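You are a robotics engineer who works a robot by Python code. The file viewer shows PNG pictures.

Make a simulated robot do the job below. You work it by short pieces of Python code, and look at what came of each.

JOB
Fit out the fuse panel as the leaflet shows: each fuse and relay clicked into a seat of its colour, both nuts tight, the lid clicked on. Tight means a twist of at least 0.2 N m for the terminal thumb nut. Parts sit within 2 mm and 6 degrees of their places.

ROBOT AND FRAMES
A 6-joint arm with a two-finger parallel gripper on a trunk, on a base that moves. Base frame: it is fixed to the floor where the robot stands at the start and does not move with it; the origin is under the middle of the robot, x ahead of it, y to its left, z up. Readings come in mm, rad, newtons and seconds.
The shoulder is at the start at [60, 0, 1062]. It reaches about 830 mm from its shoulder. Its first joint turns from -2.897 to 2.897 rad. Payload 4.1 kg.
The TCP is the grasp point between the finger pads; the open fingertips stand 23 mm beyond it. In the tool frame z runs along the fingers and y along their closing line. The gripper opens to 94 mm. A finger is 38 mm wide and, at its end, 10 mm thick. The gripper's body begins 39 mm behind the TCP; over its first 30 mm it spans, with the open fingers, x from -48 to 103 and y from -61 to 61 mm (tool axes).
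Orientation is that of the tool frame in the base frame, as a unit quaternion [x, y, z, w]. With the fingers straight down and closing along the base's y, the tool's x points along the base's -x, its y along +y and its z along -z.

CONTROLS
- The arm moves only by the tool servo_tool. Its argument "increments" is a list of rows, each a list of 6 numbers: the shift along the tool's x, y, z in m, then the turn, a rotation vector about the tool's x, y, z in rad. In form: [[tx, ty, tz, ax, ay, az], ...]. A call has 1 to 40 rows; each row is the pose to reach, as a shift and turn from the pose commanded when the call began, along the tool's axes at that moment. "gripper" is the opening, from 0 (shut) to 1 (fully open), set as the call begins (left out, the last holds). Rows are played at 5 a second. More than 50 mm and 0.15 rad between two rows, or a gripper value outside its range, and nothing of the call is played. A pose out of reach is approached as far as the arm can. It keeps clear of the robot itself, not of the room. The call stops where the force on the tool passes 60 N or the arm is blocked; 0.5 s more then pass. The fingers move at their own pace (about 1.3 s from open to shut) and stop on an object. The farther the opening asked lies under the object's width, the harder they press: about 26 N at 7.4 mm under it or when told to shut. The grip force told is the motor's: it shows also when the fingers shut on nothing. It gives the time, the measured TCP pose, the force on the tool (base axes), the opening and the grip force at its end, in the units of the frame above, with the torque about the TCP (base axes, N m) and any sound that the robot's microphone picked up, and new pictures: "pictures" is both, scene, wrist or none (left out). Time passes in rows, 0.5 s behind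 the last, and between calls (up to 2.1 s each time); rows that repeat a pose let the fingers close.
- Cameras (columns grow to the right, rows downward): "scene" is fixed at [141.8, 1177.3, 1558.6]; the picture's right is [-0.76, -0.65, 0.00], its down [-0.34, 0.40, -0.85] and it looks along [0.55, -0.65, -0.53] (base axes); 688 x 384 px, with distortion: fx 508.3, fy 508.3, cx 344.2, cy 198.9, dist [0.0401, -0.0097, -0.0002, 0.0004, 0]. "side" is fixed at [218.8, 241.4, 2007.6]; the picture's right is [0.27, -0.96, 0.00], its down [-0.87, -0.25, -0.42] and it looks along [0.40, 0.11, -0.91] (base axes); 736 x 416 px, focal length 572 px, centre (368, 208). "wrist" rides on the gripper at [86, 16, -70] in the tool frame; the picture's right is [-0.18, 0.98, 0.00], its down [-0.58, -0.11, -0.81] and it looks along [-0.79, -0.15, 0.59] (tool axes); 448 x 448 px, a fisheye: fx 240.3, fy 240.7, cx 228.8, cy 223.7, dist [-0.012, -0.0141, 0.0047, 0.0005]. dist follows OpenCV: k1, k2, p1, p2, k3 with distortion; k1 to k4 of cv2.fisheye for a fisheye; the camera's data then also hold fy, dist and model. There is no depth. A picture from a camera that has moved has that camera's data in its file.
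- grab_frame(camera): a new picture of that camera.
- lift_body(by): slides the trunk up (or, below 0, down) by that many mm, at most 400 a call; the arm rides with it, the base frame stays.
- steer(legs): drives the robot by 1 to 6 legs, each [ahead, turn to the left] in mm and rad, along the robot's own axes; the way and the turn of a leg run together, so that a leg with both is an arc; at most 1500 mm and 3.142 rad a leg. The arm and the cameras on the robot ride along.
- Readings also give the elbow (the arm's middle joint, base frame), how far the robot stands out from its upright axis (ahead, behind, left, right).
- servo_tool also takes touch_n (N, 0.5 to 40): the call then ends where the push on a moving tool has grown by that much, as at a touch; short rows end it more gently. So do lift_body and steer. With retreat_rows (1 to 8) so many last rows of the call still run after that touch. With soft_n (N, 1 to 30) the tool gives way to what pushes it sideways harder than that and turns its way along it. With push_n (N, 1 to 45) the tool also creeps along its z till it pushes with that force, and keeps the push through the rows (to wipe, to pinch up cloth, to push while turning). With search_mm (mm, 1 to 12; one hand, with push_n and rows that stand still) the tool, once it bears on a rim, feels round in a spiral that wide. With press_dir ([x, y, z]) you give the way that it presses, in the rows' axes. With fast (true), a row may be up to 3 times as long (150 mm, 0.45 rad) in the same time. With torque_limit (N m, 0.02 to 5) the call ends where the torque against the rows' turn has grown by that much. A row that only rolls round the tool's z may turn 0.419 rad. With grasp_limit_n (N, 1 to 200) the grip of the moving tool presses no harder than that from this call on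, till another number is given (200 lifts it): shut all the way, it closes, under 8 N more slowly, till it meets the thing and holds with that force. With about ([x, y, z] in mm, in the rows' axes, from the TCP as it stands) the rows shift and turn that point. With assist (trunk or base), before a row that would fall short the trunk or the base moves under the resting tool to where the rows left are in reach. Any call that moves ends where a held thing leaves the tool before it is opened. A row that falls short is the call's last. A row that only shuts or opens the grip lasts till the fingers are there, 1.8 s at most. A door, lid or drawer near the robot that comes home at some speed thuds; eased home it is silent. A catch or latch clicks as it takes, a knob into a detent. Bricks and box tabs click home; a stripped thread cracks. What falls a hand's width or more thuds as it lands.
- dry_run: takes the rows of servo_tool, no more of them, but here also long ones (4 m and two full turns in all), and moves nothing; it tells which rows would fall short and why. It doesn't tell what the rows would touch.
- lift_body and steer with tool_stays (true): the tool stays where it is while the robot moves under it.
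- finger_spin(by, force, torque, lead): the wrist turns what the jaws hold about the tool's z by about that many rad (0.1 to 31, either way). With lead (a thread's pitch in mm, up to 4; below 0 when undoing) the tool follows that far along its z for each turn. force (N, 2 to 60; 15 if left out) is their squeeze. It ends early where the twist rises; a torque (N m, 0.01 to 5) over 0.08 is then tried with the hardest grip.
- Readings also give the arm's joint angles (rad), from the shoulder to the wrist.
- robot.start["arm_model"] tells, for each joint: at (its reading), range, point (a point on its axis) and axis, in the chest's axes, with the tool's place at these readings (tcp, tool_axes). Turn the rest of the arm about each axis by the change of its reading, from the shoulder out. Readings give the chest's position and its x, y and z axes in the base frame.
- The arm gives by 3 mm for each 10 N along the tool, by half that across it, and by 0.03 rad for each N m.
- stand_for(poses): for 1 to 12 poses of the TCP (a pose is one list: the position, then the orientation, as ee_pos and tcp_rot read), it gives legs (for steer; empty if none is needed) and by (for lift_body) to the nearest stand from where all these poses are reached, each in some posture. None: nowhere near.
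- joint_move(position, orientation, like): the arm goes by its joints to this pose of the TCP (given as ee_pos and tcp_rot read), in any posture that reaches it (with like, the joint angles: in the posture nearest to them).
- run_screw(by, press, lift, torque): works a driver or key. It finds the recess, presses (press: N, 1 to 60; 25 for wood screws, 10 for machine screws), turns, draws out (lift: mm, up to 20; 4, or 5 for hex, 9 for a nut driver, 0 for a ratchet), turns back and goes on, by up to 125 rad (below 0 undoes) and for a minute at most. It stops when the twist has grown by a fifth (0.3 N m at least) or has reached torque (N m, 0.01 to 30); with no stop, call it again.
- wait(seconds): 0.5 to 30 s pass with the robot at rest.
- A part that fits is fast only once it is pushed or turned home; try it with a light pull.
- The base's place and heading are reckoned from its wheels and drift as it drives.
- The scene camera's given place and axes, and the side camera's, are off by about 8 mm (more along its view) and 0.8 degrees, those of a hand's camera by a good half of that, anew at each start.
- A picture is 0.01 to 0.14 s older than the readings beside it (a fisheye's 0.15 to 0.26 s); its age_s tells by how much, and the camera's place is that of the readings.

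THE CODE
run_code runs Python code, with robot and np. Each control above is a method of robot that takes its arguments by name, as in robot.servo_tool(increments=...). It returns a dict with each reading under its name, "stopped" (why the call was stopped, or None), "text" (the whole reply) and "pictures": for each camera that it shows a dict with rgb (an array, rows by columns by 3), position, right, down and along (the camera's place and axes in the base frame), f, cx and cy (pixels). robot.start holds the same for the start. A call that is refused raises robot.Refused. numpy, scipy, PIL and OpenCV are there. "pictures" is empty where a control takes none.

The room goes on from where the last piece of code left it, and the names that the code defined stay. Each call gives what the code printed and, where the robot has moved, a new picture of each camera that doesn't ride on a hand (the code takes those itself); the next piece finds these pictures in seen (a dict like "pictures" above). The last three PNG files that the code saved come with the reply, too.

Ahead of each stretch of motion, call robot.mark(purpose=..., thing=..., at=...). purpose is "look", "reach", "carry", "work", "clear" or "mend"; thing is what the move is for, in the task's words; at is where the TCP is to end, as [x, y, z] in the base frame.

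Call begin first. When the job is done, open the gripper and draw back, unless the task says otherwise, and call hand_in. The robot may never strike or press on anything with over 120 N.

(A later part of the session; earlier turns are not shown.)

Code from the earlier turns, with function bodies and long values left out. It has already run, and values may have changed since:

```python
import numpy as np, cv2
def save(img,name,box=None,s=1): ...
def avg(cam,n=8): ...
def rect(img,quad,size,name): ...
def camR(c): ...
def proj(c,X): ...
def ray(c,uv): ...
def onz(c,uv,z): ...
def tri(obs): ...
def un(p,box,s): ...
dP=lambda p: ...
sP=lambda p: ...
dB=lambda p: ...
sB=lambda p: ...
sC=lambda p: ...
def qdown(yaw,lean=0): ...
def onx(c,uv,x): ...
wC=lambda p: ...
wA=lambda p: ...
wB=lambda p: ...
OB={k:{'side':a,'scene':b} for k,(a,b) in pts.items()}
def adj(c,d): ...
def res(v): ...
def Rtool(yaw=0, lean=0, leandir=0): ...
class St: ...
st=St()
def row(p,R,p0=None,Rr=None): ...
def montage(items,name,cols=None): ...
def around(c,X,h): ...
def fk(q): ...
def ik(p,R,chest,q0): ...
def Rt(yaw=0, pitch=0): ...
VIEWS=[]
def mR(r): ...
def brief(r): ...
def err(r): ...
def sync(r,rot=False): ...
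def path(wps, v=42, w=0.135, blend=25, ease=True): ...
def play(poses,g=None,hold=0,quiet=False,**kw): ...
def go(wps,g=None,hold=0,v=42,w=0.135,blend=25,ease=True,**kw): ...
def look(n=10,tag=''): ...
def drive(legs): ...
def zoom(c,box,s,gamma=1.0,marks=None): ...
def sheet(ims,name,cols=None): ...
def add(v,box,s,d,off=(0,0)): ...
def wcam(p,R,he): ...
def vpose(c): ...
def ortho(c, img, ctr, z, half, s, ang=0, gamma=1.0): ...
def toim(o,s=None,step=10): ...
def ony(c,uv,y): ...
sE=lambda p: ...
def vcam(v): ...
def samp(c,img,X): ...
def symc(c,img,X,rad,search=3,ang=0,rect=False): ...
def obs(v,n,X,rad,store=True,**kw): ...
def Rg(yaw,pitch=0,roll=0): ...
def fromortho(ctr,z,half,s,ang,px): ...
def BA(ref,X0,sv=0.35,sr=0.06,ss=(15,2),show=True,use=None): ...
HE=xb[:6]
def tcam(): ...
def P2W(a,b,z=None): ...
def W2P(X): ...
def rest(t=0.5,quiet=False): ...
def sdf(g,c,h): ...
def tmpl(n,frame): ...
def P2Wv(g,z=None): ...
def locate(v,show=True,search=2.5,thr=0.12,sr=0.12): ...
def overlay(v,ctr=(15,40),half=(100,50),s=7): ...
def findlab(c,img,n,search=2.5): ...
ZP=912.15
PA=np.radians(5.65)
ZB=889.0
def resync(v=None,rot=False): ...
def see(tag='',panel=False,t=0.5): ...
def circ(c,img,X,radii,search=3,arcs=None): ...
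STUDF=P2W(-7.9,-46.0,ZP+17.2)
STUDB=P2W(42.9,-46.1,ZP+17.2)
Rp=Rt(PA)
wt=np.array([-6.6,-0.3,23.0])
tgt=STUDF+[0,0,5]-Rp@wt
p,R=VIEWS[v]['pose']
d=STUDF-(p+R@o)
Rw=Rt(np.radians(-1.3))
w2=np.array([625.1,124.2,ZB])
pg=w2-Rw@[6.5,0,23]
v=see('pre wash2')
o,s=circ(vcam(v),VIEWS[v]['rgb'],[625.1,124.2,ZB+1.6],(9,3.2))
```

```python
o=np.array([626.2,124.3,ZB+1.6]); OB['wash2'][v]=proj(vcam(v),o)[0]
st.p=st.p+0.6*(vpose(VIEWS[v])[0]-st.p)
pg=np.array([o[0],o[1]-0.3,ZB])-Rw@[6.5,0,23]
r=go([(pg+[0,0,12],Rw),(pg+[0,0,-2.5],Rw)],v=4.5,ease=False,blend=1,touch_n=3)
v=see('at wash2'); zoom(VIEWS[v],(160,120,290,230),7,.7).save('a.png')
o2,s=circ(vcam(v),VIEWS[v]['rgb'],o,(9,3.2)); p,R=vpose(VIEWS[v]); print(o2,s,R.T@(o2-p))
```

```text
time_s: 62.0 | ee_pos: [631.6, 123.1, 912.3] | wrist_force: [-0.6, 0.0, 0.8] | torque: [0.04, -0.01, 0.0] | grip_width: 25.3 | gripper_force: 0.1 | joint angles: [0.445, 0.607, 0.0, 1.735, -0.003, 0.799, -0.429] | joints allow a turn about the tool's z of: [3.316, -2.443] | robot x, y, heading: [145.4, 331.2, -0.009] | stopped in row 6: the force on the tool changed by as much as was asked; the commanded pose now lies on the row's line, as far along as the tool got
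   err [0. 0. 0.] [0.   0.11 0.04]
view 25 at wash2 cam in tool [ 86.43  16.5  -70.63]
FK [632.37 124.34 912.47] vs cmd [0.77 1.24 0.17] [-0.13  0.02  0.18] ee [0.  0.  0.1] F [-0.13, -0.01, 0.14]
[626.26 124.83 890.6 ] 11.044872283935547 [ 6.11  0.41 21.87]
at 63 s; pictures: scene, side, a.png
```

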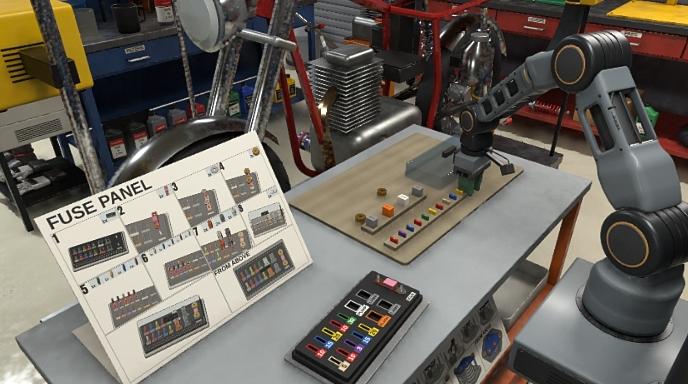

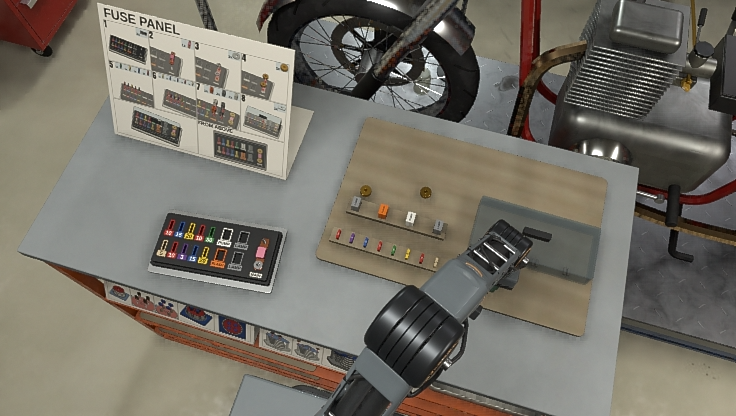

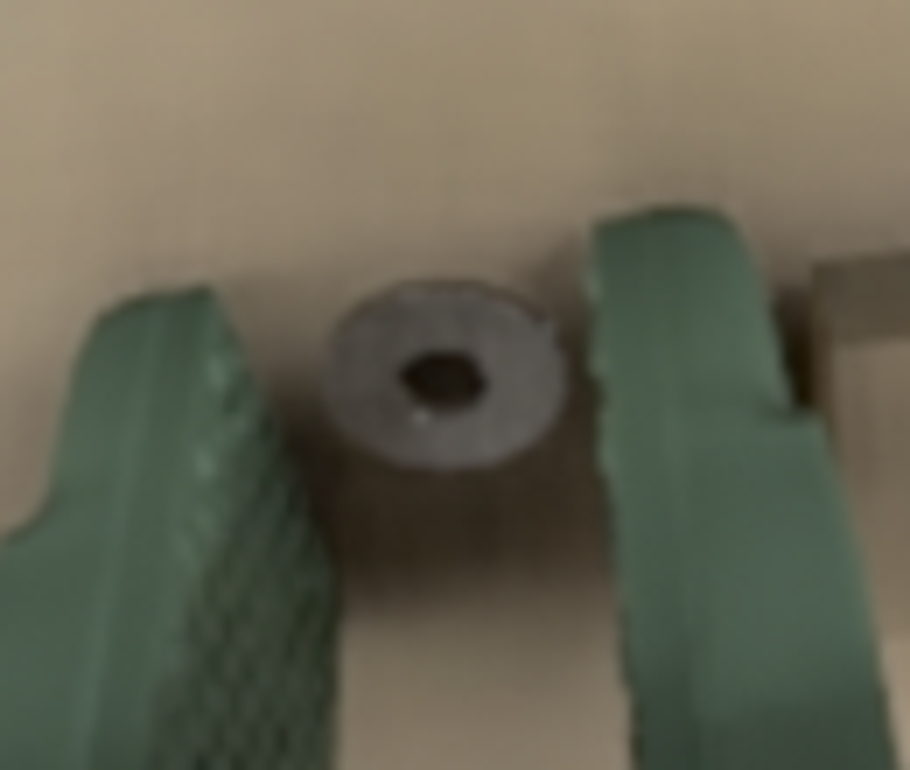

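```python
resync()
r=play([(st.p+[0,0,-0.5],st.R)],g=0,hold=2,grasp_limit_n=14)
c=look(4,'grip wash2'); o,s=circ(tcam(),c['rgb'],[6.1,0,21.5],(9,3.2),2); print(o,s)
zoom(c,(170,125,280,215),6,.7).save('b.png')
if 16<r['grip_width']<18.5 and r['gripper_force']>8:
    wt=np.array([o[0],o[1],23.0]); tgt=STUDB+[0,0,7]-Rp@wt
    robot.mark(purpose='carry',thing='washer',at=list(tgt-[0,0,23]))
    r=go([(st.p+[0,0,14],st.R),(st.p+[-3,8,50],st.R),(tgt+[0,-22,20],Rp),(tgt,Rp)],blend=16,v=40)
    v=see('hover w2',True); zoom(VIEWS[v],(150,100,310,240),7,.7).save('a.png')
    o,s=circ(tcam(),VIEWS[v]['rgb'],o,(9,3.2),1.6); print(o,s)
    p,R=VIEWS[v]['pose']; print(W2P(p+R@o),(p+R@o)[2]-ZP)
    toim(ortho(tcam(),VIEWS[v]['rgb'],o,21.5,20,12,0,.7),12,step=3).save('c.png')
```

```text
time_s: 64.1 | ee_pos: [632.4, 122.2, 911.7] | wrist_force: [-0.3, 0.8, 2.1] | mean force: [-0.65, 0.58, 2.53] | torque: [0.06, 0.05, 0.01] | grip_width: 17.0 | gripper_force: 11.6 | joint angles: [0.445, 0.609, 0.0, 1.731, 0.0, 0.801, -0.433] | joints allow a turn about the tool's z of: [3.316, -2.443] | robot x, y, heading: [145.4, 331.2, -0.009]
   err [ 0.03 -2.14 -0.27] [ 0.11 -0.    0.15]
view 26 grip wash2 cam in tool [ 86.76  17.31 -71.96]
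[ 6.81 -0.3  21.5 ] 8.737129211425781
time_s: 67.6 | ee_pos: [586.8, 576.6, 958.0] | wrist_force: [-0.7, 1.0, -0.9] | torque: [0.0, 0.0, -0.03] | grip_width: 17.0 | gripper_force: 12.1 | joint angles: [-0.578, 0.473, 0.0, 1.796, -0.002, 0.878, 0.471] | joints allow a turn about the tool's z of: [2.443, -3.491] | robot x, y, heading: [145.4, 331.2, -0.009]
   err [-0.28 -0.82 -1.35] [-0.23  0.1   0.19]
view 27 hover w2 cam in tool [ 84.62  15.21 -70.27]
view 27 n 7 rms px 0.12 vs FK [ 0.18 -0.2   0.08] [-0.01 -0.11 -0.05] pos [587.21 576.64 958.29] vs cmd [ 0.13 -0.78 -1.06] [-0.22  0.06  0.07]
[ 6.58 -0.53 21.5 ] 9.487907409667969
[ 43.15 -47.21] 24.652824599642827
at 68 s; pictures: scene, side, b.png, a.png, c.png
```

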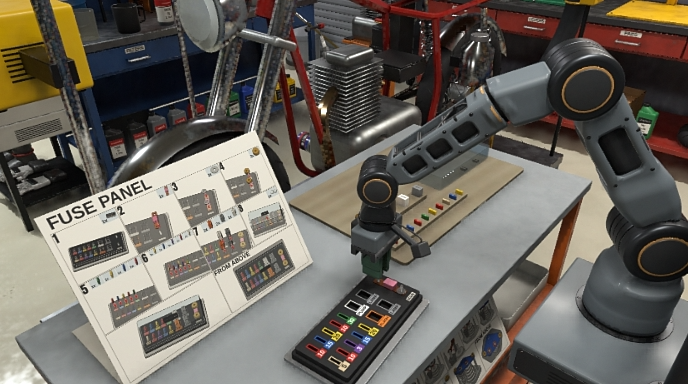

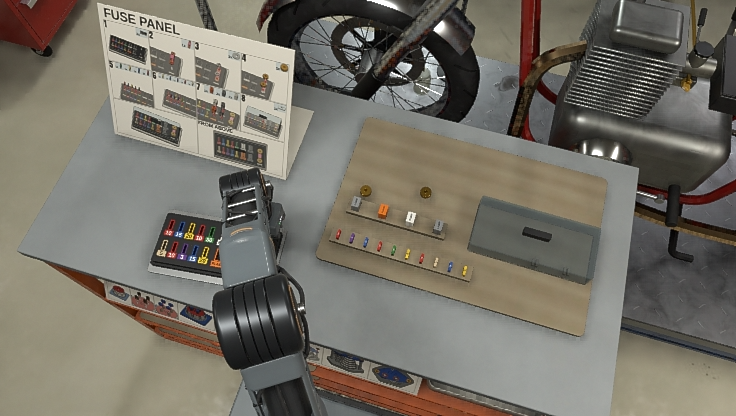

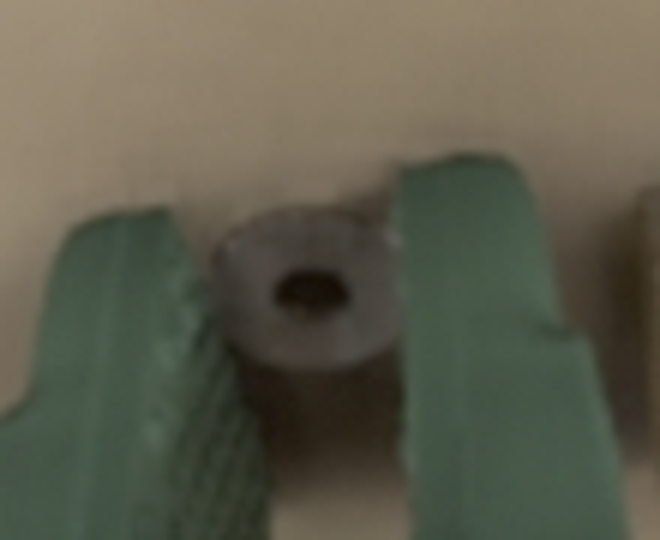

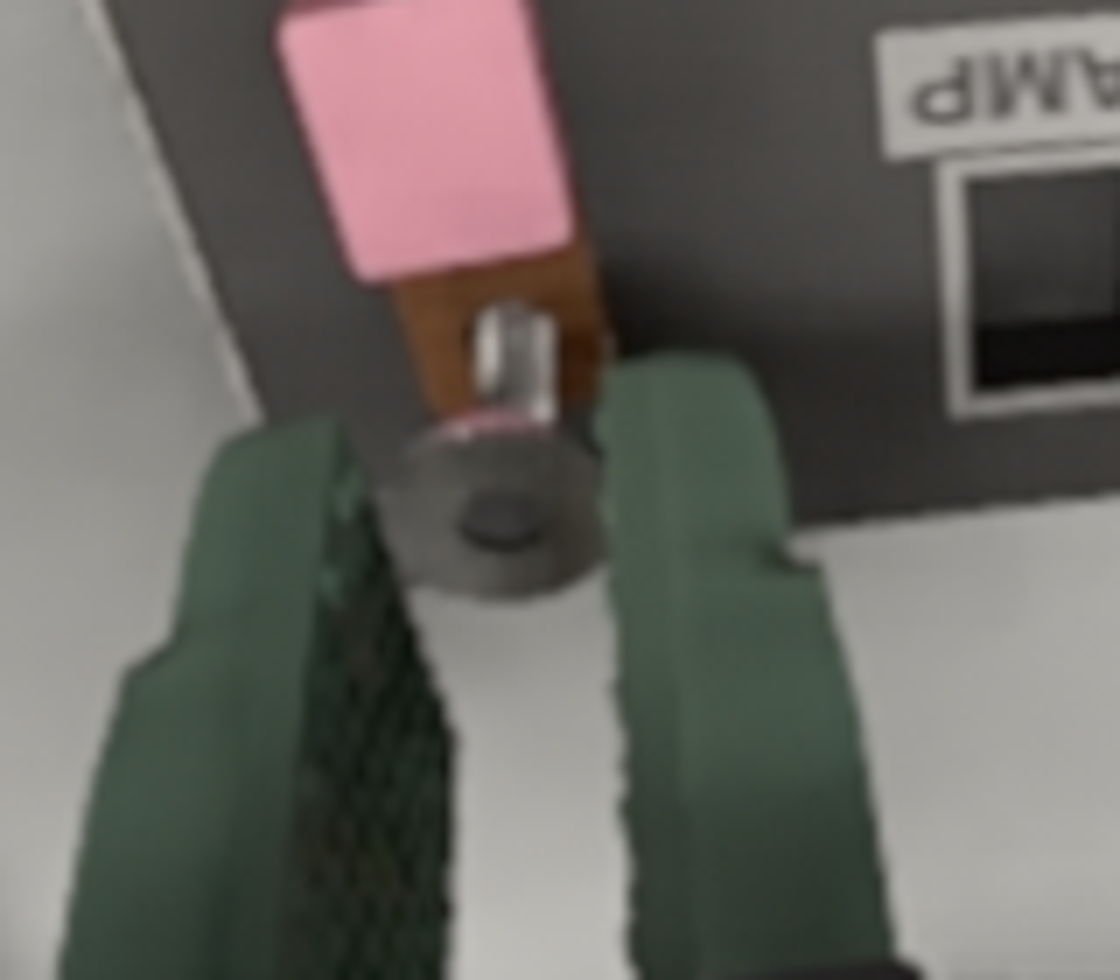

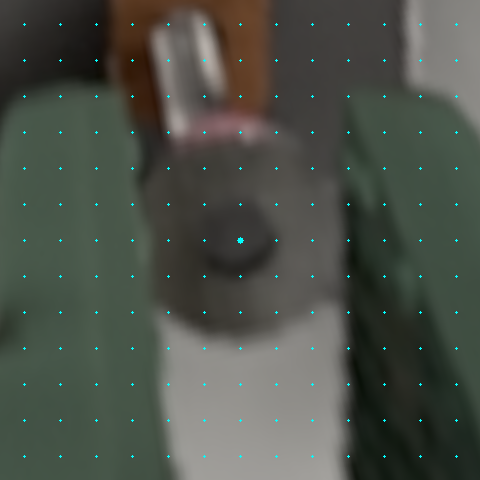

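```python
resync()
d=STUDB-(p+R@o); d[2]=0
r=go([(st.p+d+[0,0,-3],Rp),(st.p+d+[0,0,-23.5],Rp)],v=4,ease=False,blend=1,touch_n=3)
v=see('w2 down',True); zoom(VIEWS[v],(150,100,310,240),7,.7).save('a.png')
print('fingertip over panel',VIEWS[v]['pose'][0][2]-23-ZP,st.last['mean force'])
```

```text
time_s: 70.1 | ee_pos: [586.0, 577.1, 937.3] | wrist_force: [-0.2, 0.1, 0.7] | torque: [-0.04, 0.0, 0.03] | grip_width: 17.0 | gripper_force: 12.7 | joint angles: [-0.581, 0.51, 0.0, 1.812, -0.002, 0.826, 0.475] | joints allow a turn about the tool's z of: [2.443, -3.491] | robot x, y, heading: [145.4, 331.2, -0.009] | stopped in row 6: the force on the tool changed by as much as was asked; the commanded pose now lies on the row's line, as far along as the tool got
   err [0. 0. 0.] [-0.23  0.1   0.19]
view 28 w2 down cam in tool [ 85.53  17.11 -70.98]
view 28 n 5 rms px 0.16 vs FK [0.47 0.22 0.31] [ 0.03 -0.09 -0.07] pos [586.58 577.57 937.18] vs cmd [ 0.58  0.47 -0.12] [-0.24  0.18  0.05]
fingertip over panel 2.033771813070757 [0.22, -0.35, 0.68]
at 71 s; pictures: scene, side, a.png
```

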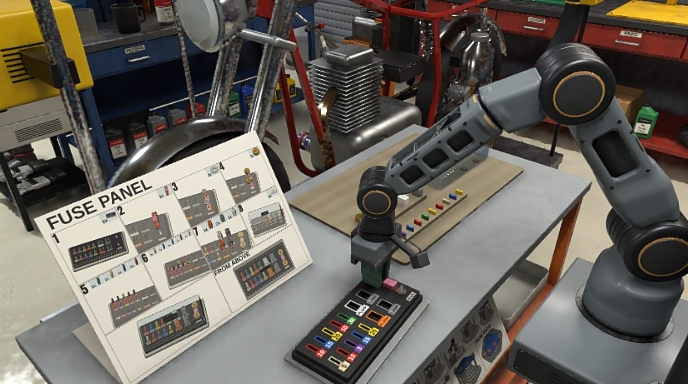

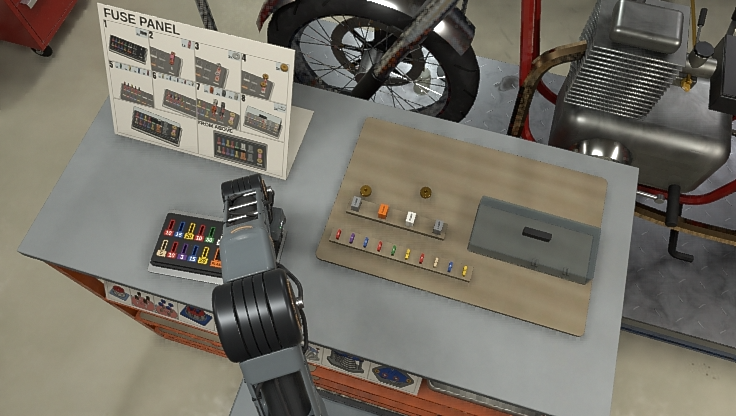

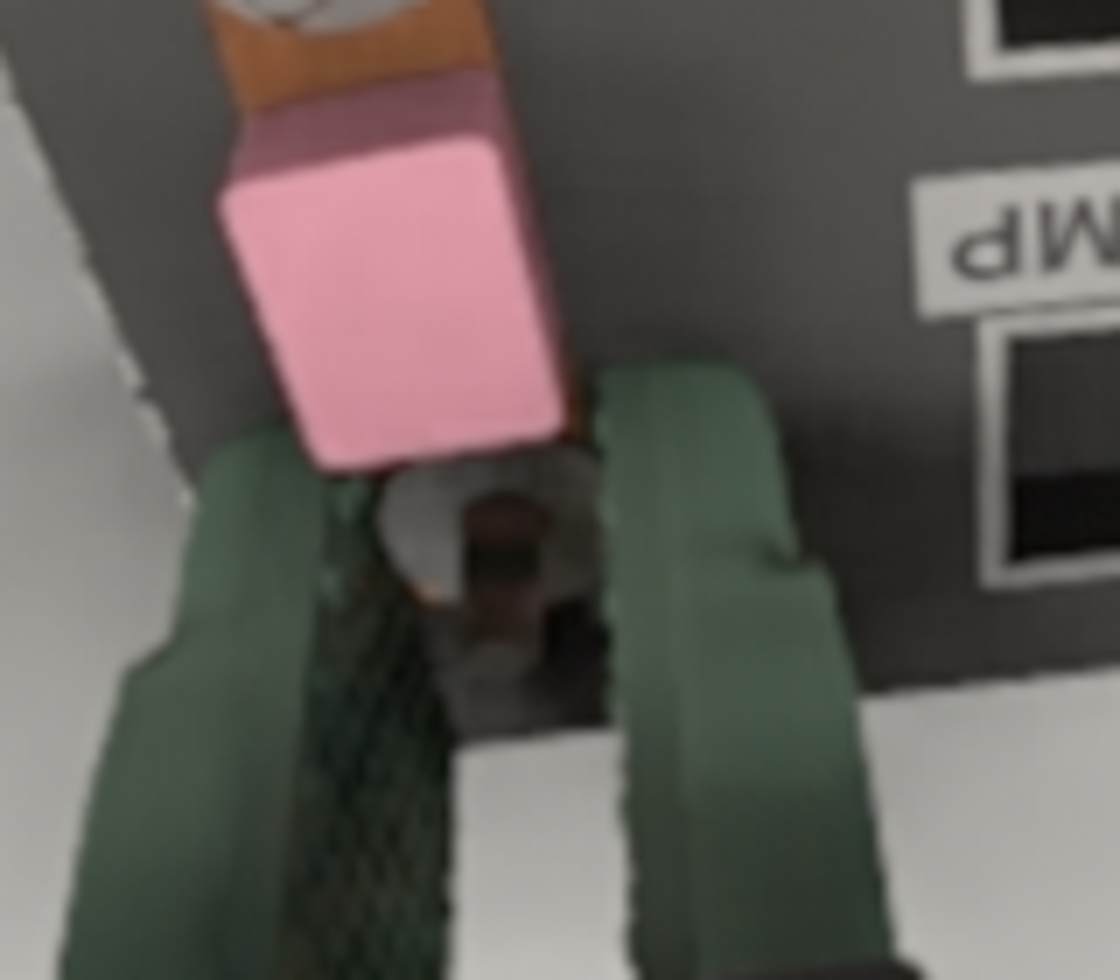

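```python
def pcam(v): return wcam(*VIEWS[v]['pose'],HE)
sheet([toim(ortho(pcam(v),VIEWS[v]['rgb'],P2W(17.5,-46),ZP+h,(20,40),8,PA,.7),8) for h in (12,) for v in (22,23,27,28)],'a.png')
sheet([toim(ortho(vcam(v),VIEWS[v]['rgb'],(757.8,411.3),z,(40,40),6,0,.8),6) for z in (902.3,897,889.2) for v in (9,11,14)],'b.png',3)
```

```text
at 71 s; pictures: a.png, b.png
```

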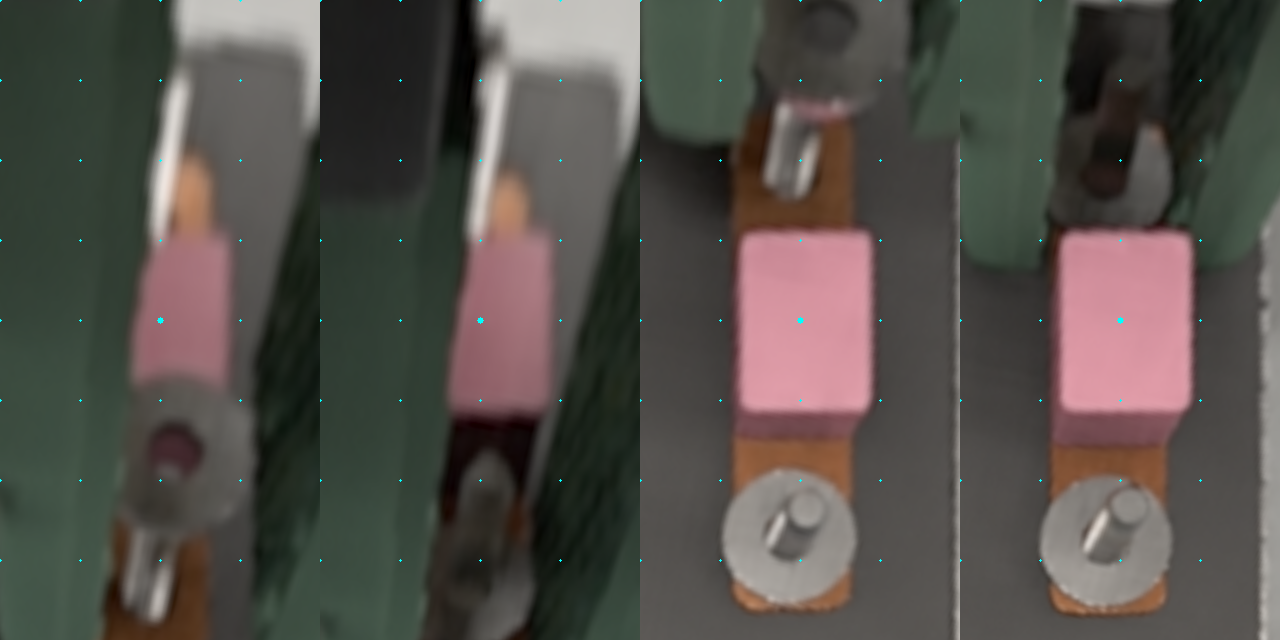

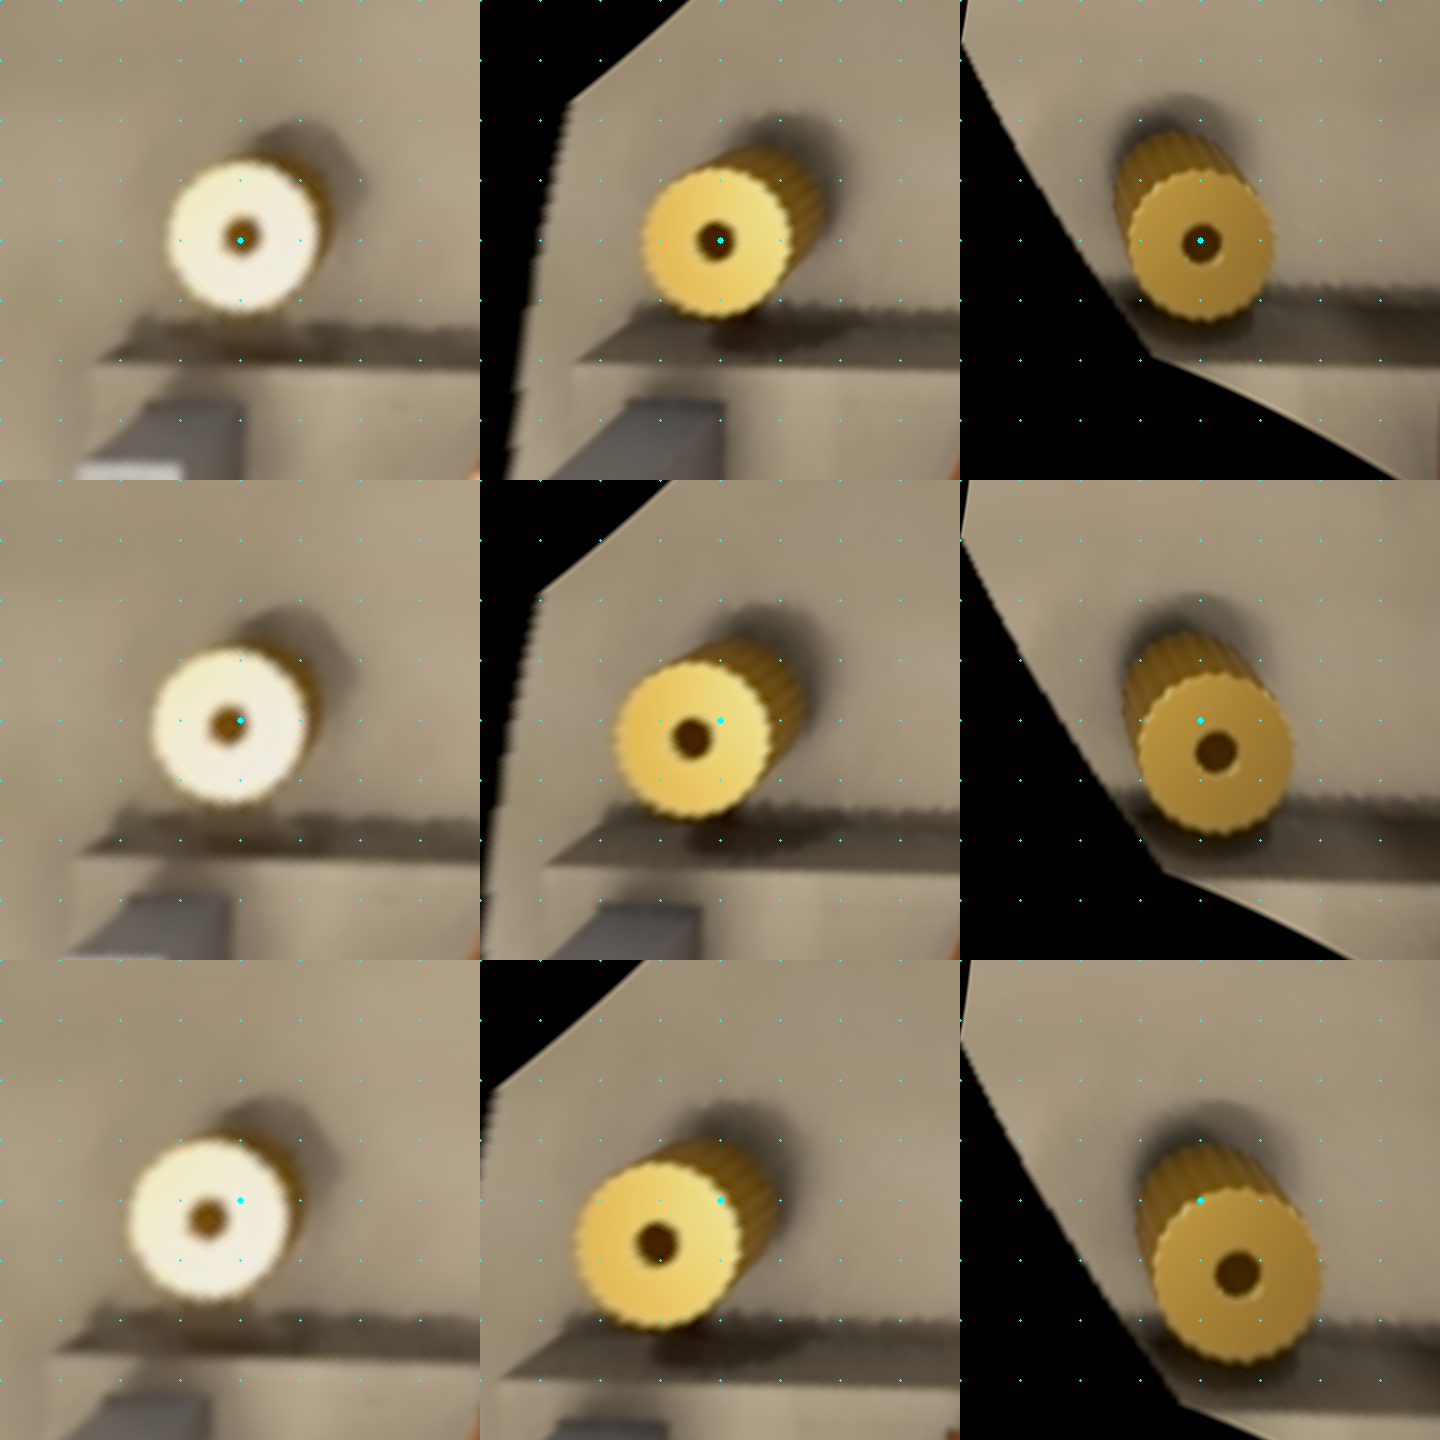

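```python
resync()
robot.mark(purpose='clear',thing='washer',at=list(st.p+[0,0,35]))
r=play([(st.p,st.R)],g=33,quiet=True,grasp_limit_n=200)
Rw=Rt(np.radians(-1.3)); n1=np.array([757.9,411.2,903.0])
pg=n1-Rw@[0,0,17]
robot.mark(purpose='reach',thing='terminal thumb nut',at=list(pg))
r=go([(st.p+[0,0,38],st.R),(pg+[-10,10,50],Rw),(pg+[0,0,20],Rw)],blend=16)
v=see('pre nut1'); zoom(VIEWS[v],(0,0,448,448),2.5,.8).save('a.png')
o,s=circ(vcam(v),VIEWS[v]['rgb'],n1,(12,3.2)); print(o,s)
toim(ortho(vcam(v),VIEWS[v]['rgb'],o,902.5,50,8,np.radians(-1.3),.8),8).save('b.png')
```

```text
time_s: 73.7 | ee_pos: [758.1, 410.4, 939.6] | wrist_force: [0.1, -0.3, 0.1] | torque: [0.01, 0.02, -0.01] | grip_width: 33.3 | gripper_force: 0.1 | joint angles: [-0.15, 0.806, 0.0, 1.283, 0.0, 1.058, 0.159] | joints allow a turn about the tool's z of: [2.793, -3.142] | robot x, y, heading: [145.4, 331.2, -0.009]
   err [ 0.2 -0.8 -0.4] [0.   0.34 0.38]
view 29 pre nut1 cam in tool [ 84.59  15.91 -70.63]
FK [759.18 411.03 940.14] vs cmd [ 1.28 -0.17  0.14] [-0.04  0.31  0.29] ee [ 0.3 -0.8 -0.6] F [-0.24, -0.06, 0.1]
[757.76 411.63 903.  ] 11.860607147216797
at 74 s; pictures: scene, side, a.png, b.png
```

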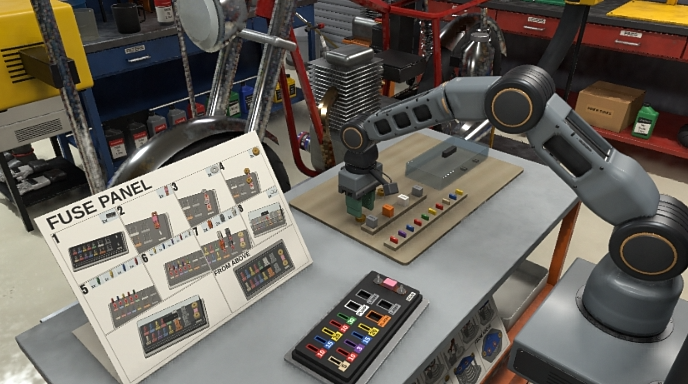

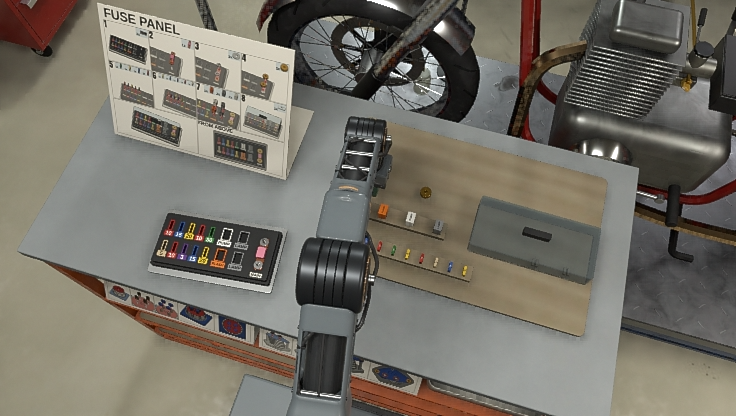

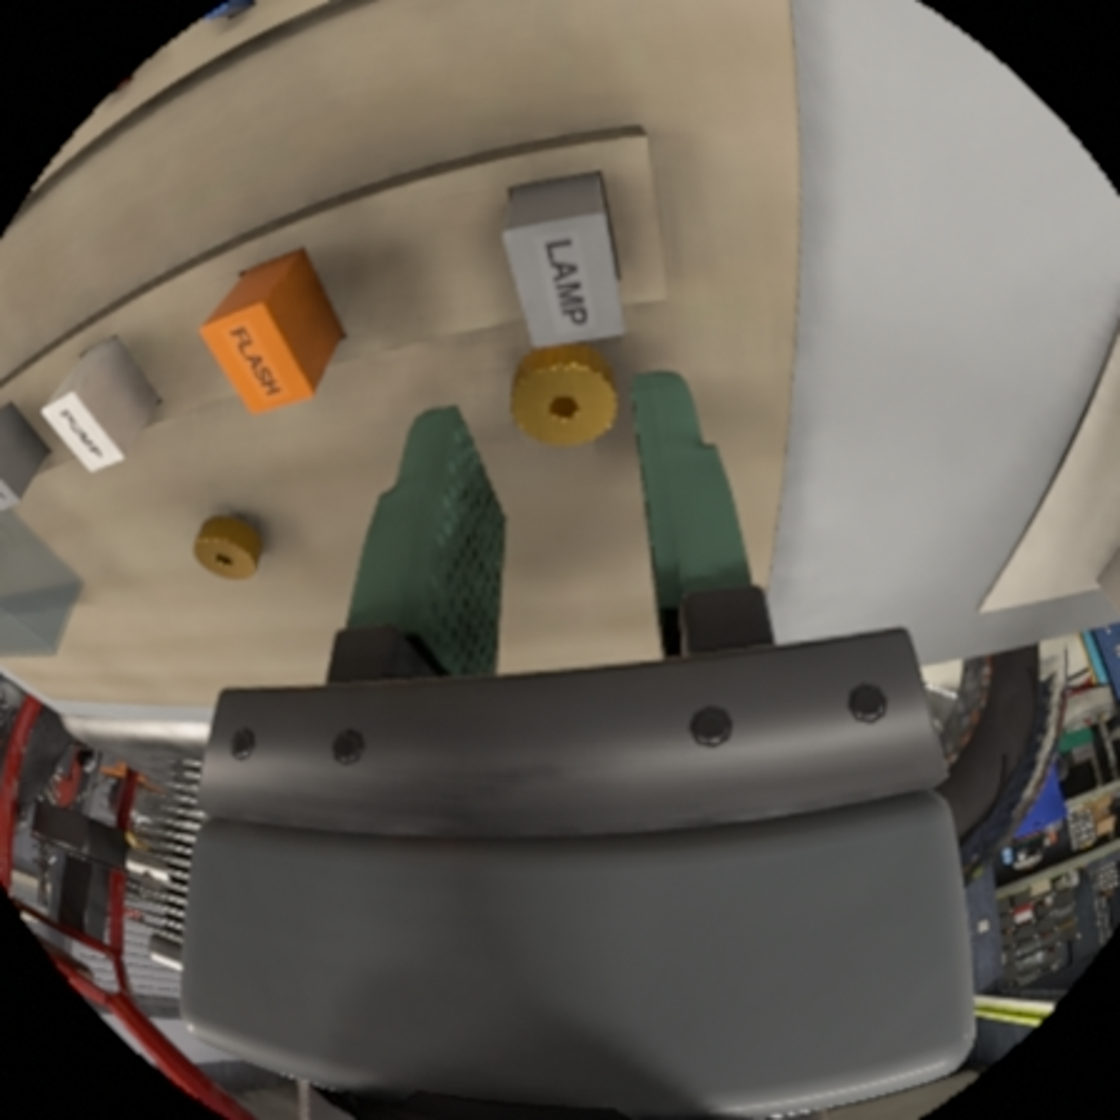

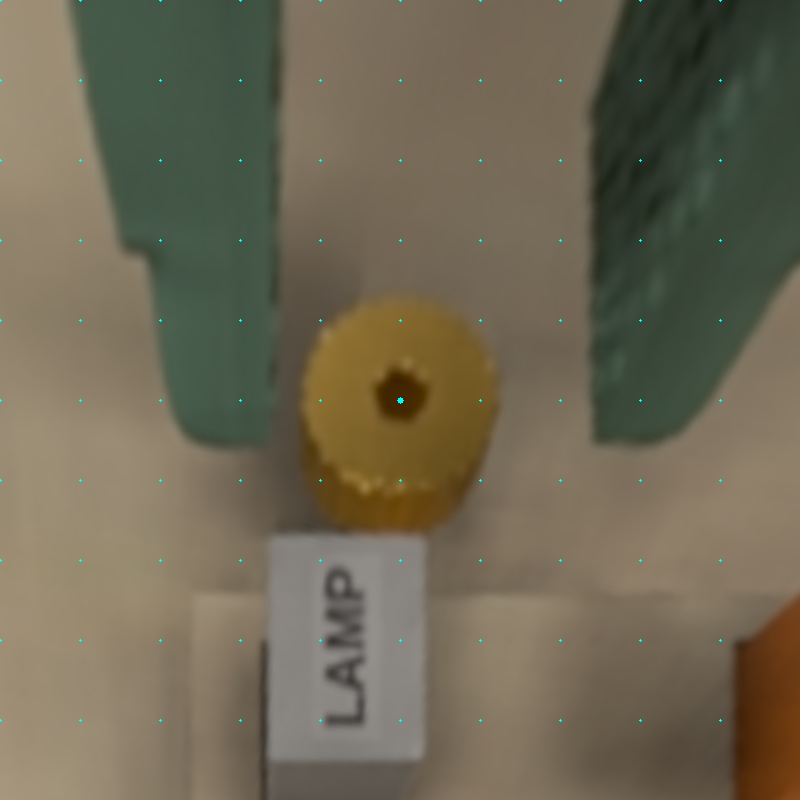

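```python
OB['nut1'][v]=proj(vcam(v),o)[0]
st.p=st.p+0.6*(vpose(VIEWS[v])[0]-st.p)
pg=np.array([757.9,411.5,920.0])
r=go([(pg,Rw)],v=10)
v=see('at nut1'); zoom(VIEWS[v],(160,120,290,230),7,.7).save('a.png')
o2,s=circ(vcam(v),VIEWS[v]['rgb'],o,(12,3.2)); p,R=vpose(VIEWS[v]); ot=R.T@(o2-p); print(o2,s,ot)
```

```text
time_s: 75.2 | ee_pos: [755.9, 411.8, 920.5] | wrist_force: [0.5, -0.2, -0.2] | torque: [0.03, 0.0, -0.01] | grip_width: 33.3 | gripper_force: 0.1 | joint angles: [-0.152, 0.827, 0.0, 1.311, 0.0, 1.009, 0.162] | joints allow a turn about the tool's z of: [2.793, -3.142] | robot x, y, heading: [145.4, 331.2, -0.009]
   err [-2.   0.3  0.5] [-0.11  0.35  0.38]
view 30 at nut1 cam in tool [ 85.57  15.3  -68.62]
FK [755.98 411.69 919.8 ] vs cmd [-1.92  0.19 -0.2 ] [-0.04  0.31  0.35] ee [-1.9  0.3  0.9] F [0.19, 0.01, 0.03]
[757.7 411.9 903. ] 13.645594596862793 [-1.8   0.25 16.79]
at 76 s; pictures: scene, side, a.png
```

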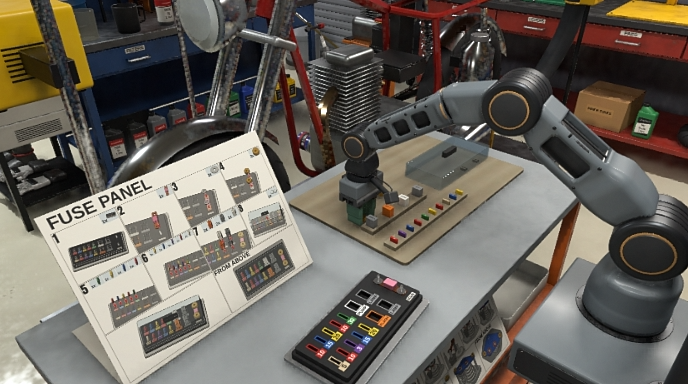

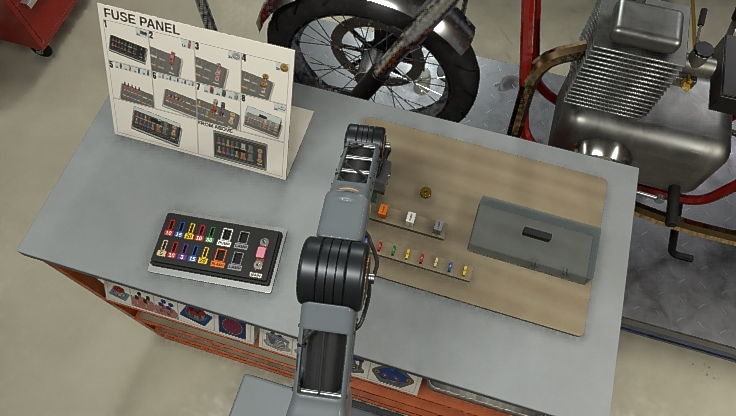

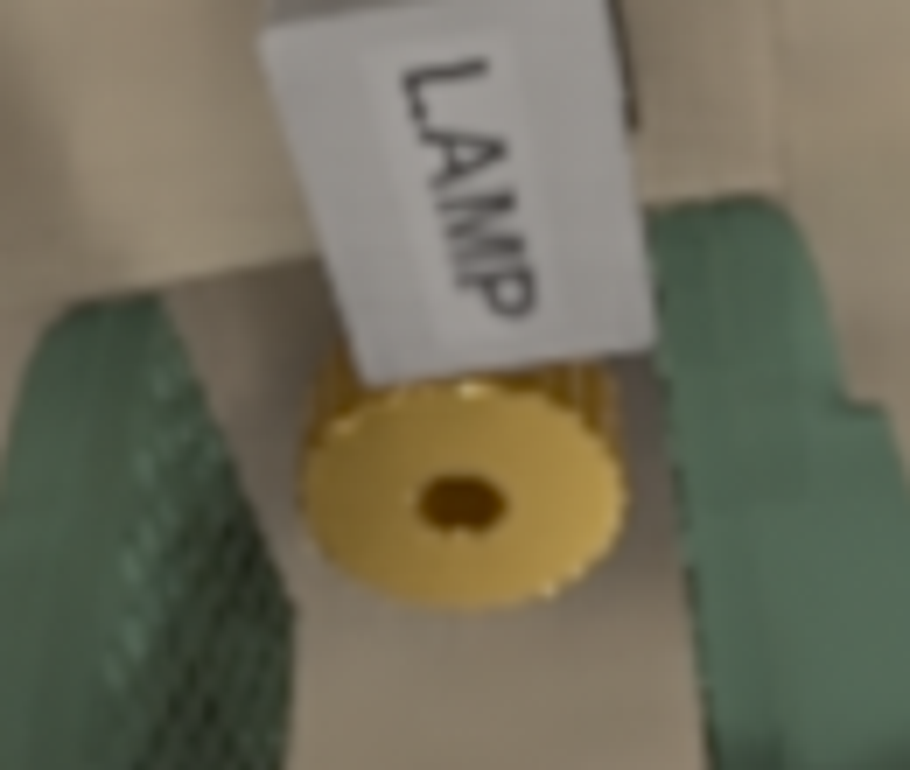

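```python
resync()
r=play([(st.p+[0.9,0.1,0],st.R),(st.p+[1.8,0.2,0],st.R)],quiet=True)
r=play([(st.p,st.R)],g=0)
c=look(6,'grip nut1'); p,R=vpose(c); zt=p[2]-903.0
o,s=circ(tcam(),c['rgb'],[0,0,zt],(12,3.2),2.4); print(p,o,s)
zoom(c,(170,135,280,225),6,.7).save('b.png')
if 22<r['grip_width']<25:
    nt=np.array([o[0],o[1],zt+14]); tgt=STUDB+[0,0,7]-Rp@nt
    robot.mark(purpose='carry',thing='terminal thumb nut',at=list(tgt-[0,0,9]))
    r=go([(st.p+[0,0,25],st.R),(st.p+[-6,8,58],st.R),(tgt+[8,-8,16],Rp),(tgt,Rp)],blend=14,v=36)
    v=see('hover n1',True); zoom(VIEWS[v],(150,100,310,240),7,.7).save('a.png')
    o,s=circ(tcam(),VIEWS[v]['rgb'],o,(12,3.2),1.6); print(o,s)
    p,R=VIEWS[v]['pose']; print(W2P(p+R@o),(p+R@o)[2]-ZP)
    toim(ortho(tcam(),VIEWS[v]['rgb'],o,zt,20,12,0,.7),12,step=3).save('c.png')
```

```text
time_s: 77.2 | ee_pos: [758.0, 412.8, 920.2] | wrist_force: [-0.1, 1.5, 0.8] | mean force: [0.1, 0.0, -0.01] | torque: [-0.02, -0.05, 0.01] | grip_width: 23.5 | gripper_force: 26.0 | joint angles: [-0.152, 0.836, 0.0, 1.295, 0.0, 1.016, 0.162] | joints allow a turn about the tool's z of: [2.793, -3.142] | robot x, y, heading: [145.4, 331.2, -0.009]
   err [0.22 0.91 0.4 ] [-0.11  0.35  0.38]
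view 31 grip nut1 cam in tool [ 85.98  15.39 -69.92]
[758.65 412.08 919.63] [ 1.   -0.19 16.63] 13.128856658935547
time_s: 79.6 | ee_pos: [580.5, 576.6, 968.3] | wrist_force: [0.4, -0.1, -0.5] | torque: [-0.01, -0.03, 0.01] | grip_width: 23.5 | gripper_force: 26.6 | joint angles: [-0.586, 0.436, 0.0, 1.819, 0.005, 0.885, 0.478] | joints allow a turn about the tool's z of: [2.443, -3.491] | robot x, y, heading: [145.4, 331.2, -0.009]
   err [-0.81 -0.14  1.32] [ 0.11  0.12 -0.15]
view 32 hover n1 cam in tool [ 87.39  15.32 -69.58]
view 32 n 8 rms px 0.11 vs FK [0.19 0.12 0.03] [ 0.04 -0.1  -0.16] pos [580.4 576.9 968.4] vs cmd [-0.91  0.17  1.42] [ 0.21  0.04 -0.12]
[ 0.94 -0.24 16.63] 11.088516235351562
[ 42.06 -45.83] 39.62249550723277
at 80 s; pictures: scene, side, b.png, a.png, c.png
```

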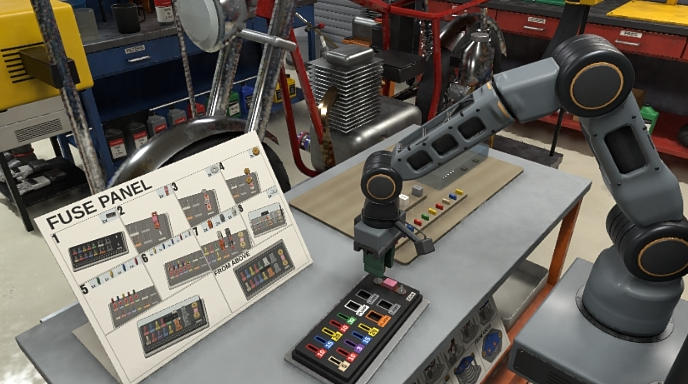

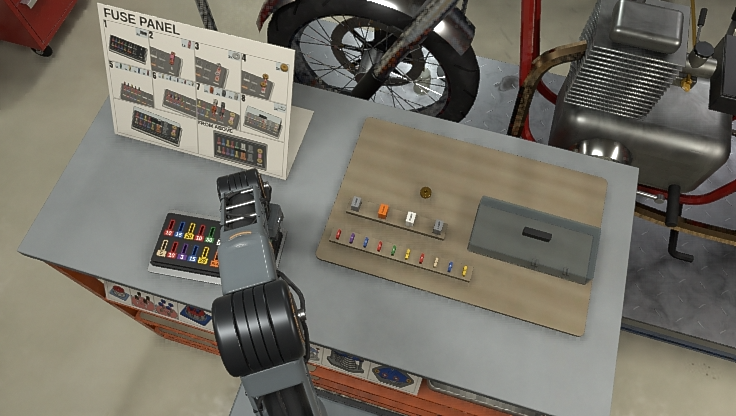

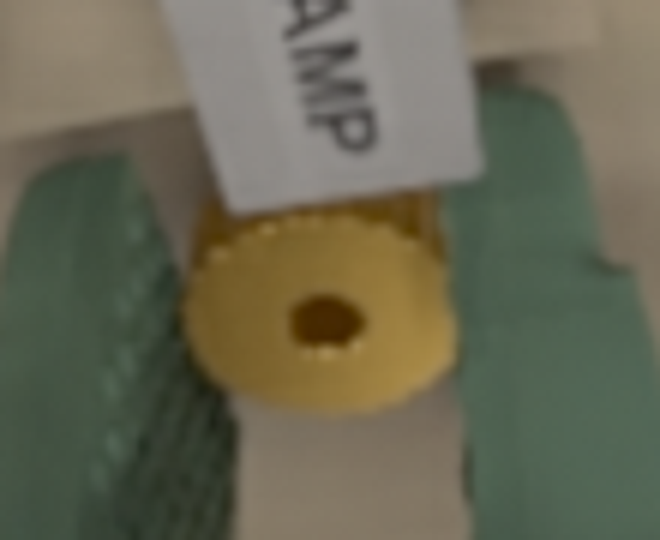

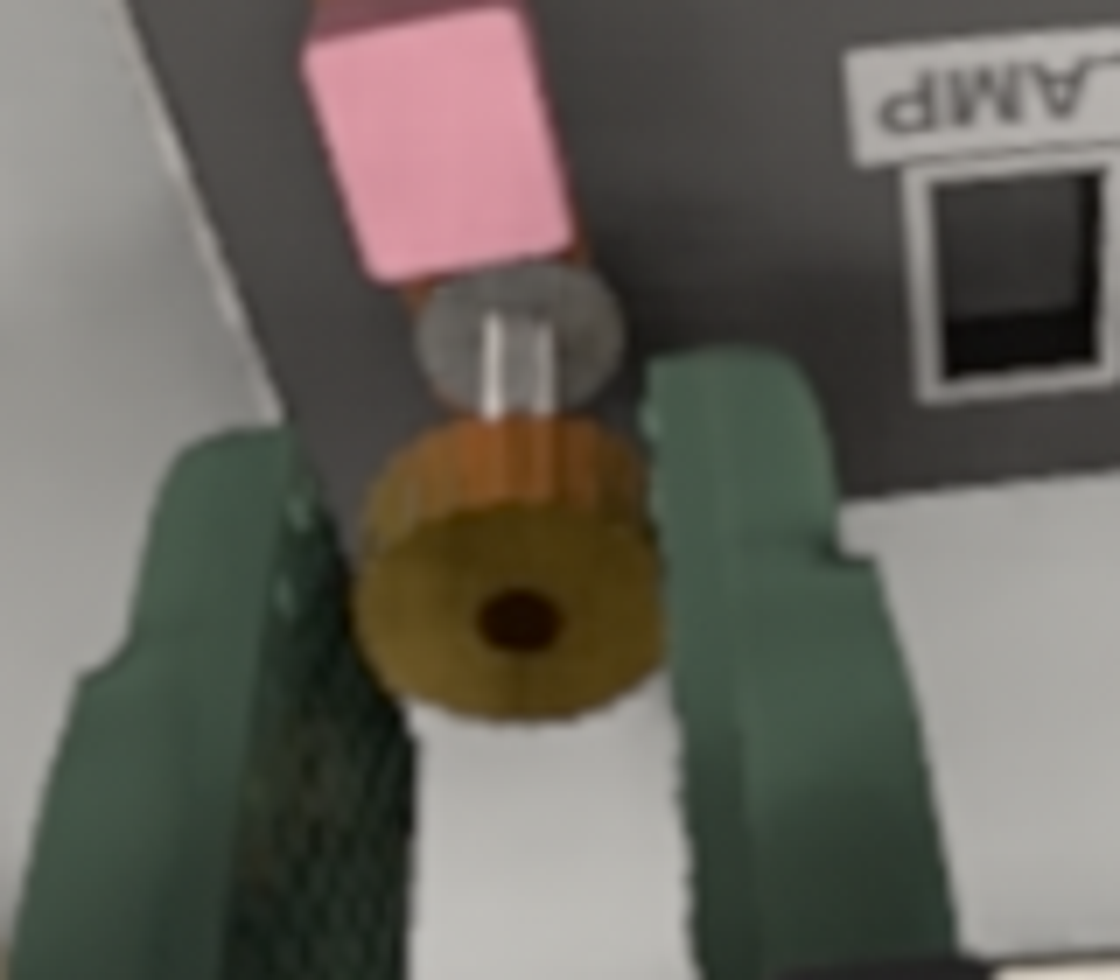

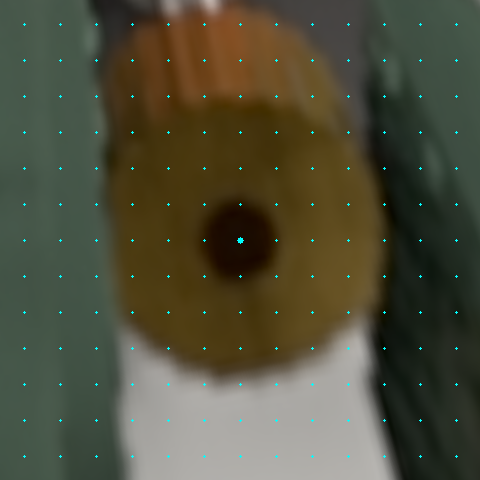

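```python
resync(); nt=o.copy()
d=STUDB-(p+R@o); d[2]=0
r=go([(st.p+d+[0,0,-3],Rp),(st.p+d+[0,0,-22],Rp)],v=2.5,ease=False,blend=1,touch_n=4)
v=see('n1 touch',True); zoom(VIEWS[v],(150,100,310,240),7,.7).save('a.png')
o,s=circ(tcam(),VIEWS[v]['rgb'],nt,(12,3.2),1.2); p,R=VIEWS[v]['pose']; print(o,W2P(p+R@o),'nut top',(p+R@o)[2]-ZP,st.last['mean force'])
```

```text
time_s: 81.8 | ee_pos: [581.7, 576.1, 957.4] | wrist_force: [-1.4, 1.3, -0.5] | torque: [0.06, 0.04, -0.03] | grip_width: 23.5 | gripper_force: 25.8 | joint angles: [-0.579, 0.459, 0.0, 1.82, 0.009, 0.864, 0.469] | joints allow a turn about the tool's z of: [2.443, -3.491] | robot x, y, heading: [145.4, 331.2, -0.009] | stopped in row 6: the force on the tool changed by as much as was asked; the commanded pose now lies on the row's line, as far along as the tool got
   err [0. 0. 0.] [ 0.22  0.24 -0.15]
view 33 n1 touch cam in tool [ 86.1   15.59 -70.11]
view 33 n 7 rms px 0.11 vs FK [-0.59  0.37  0.11] [ 0.   -0.09 -0.06] pos [582.   576.1  957.87] vs cmd [0.3  0.   0.47] [ 0.29  0.19 -0.12]
[ 0.9  -0.25 16.63] [ 43.58 -46.77] nut top 29.09471687613825 [-2.51, 1.29, -1.26]
at 82 s; pictures: scene, side, a.png
```

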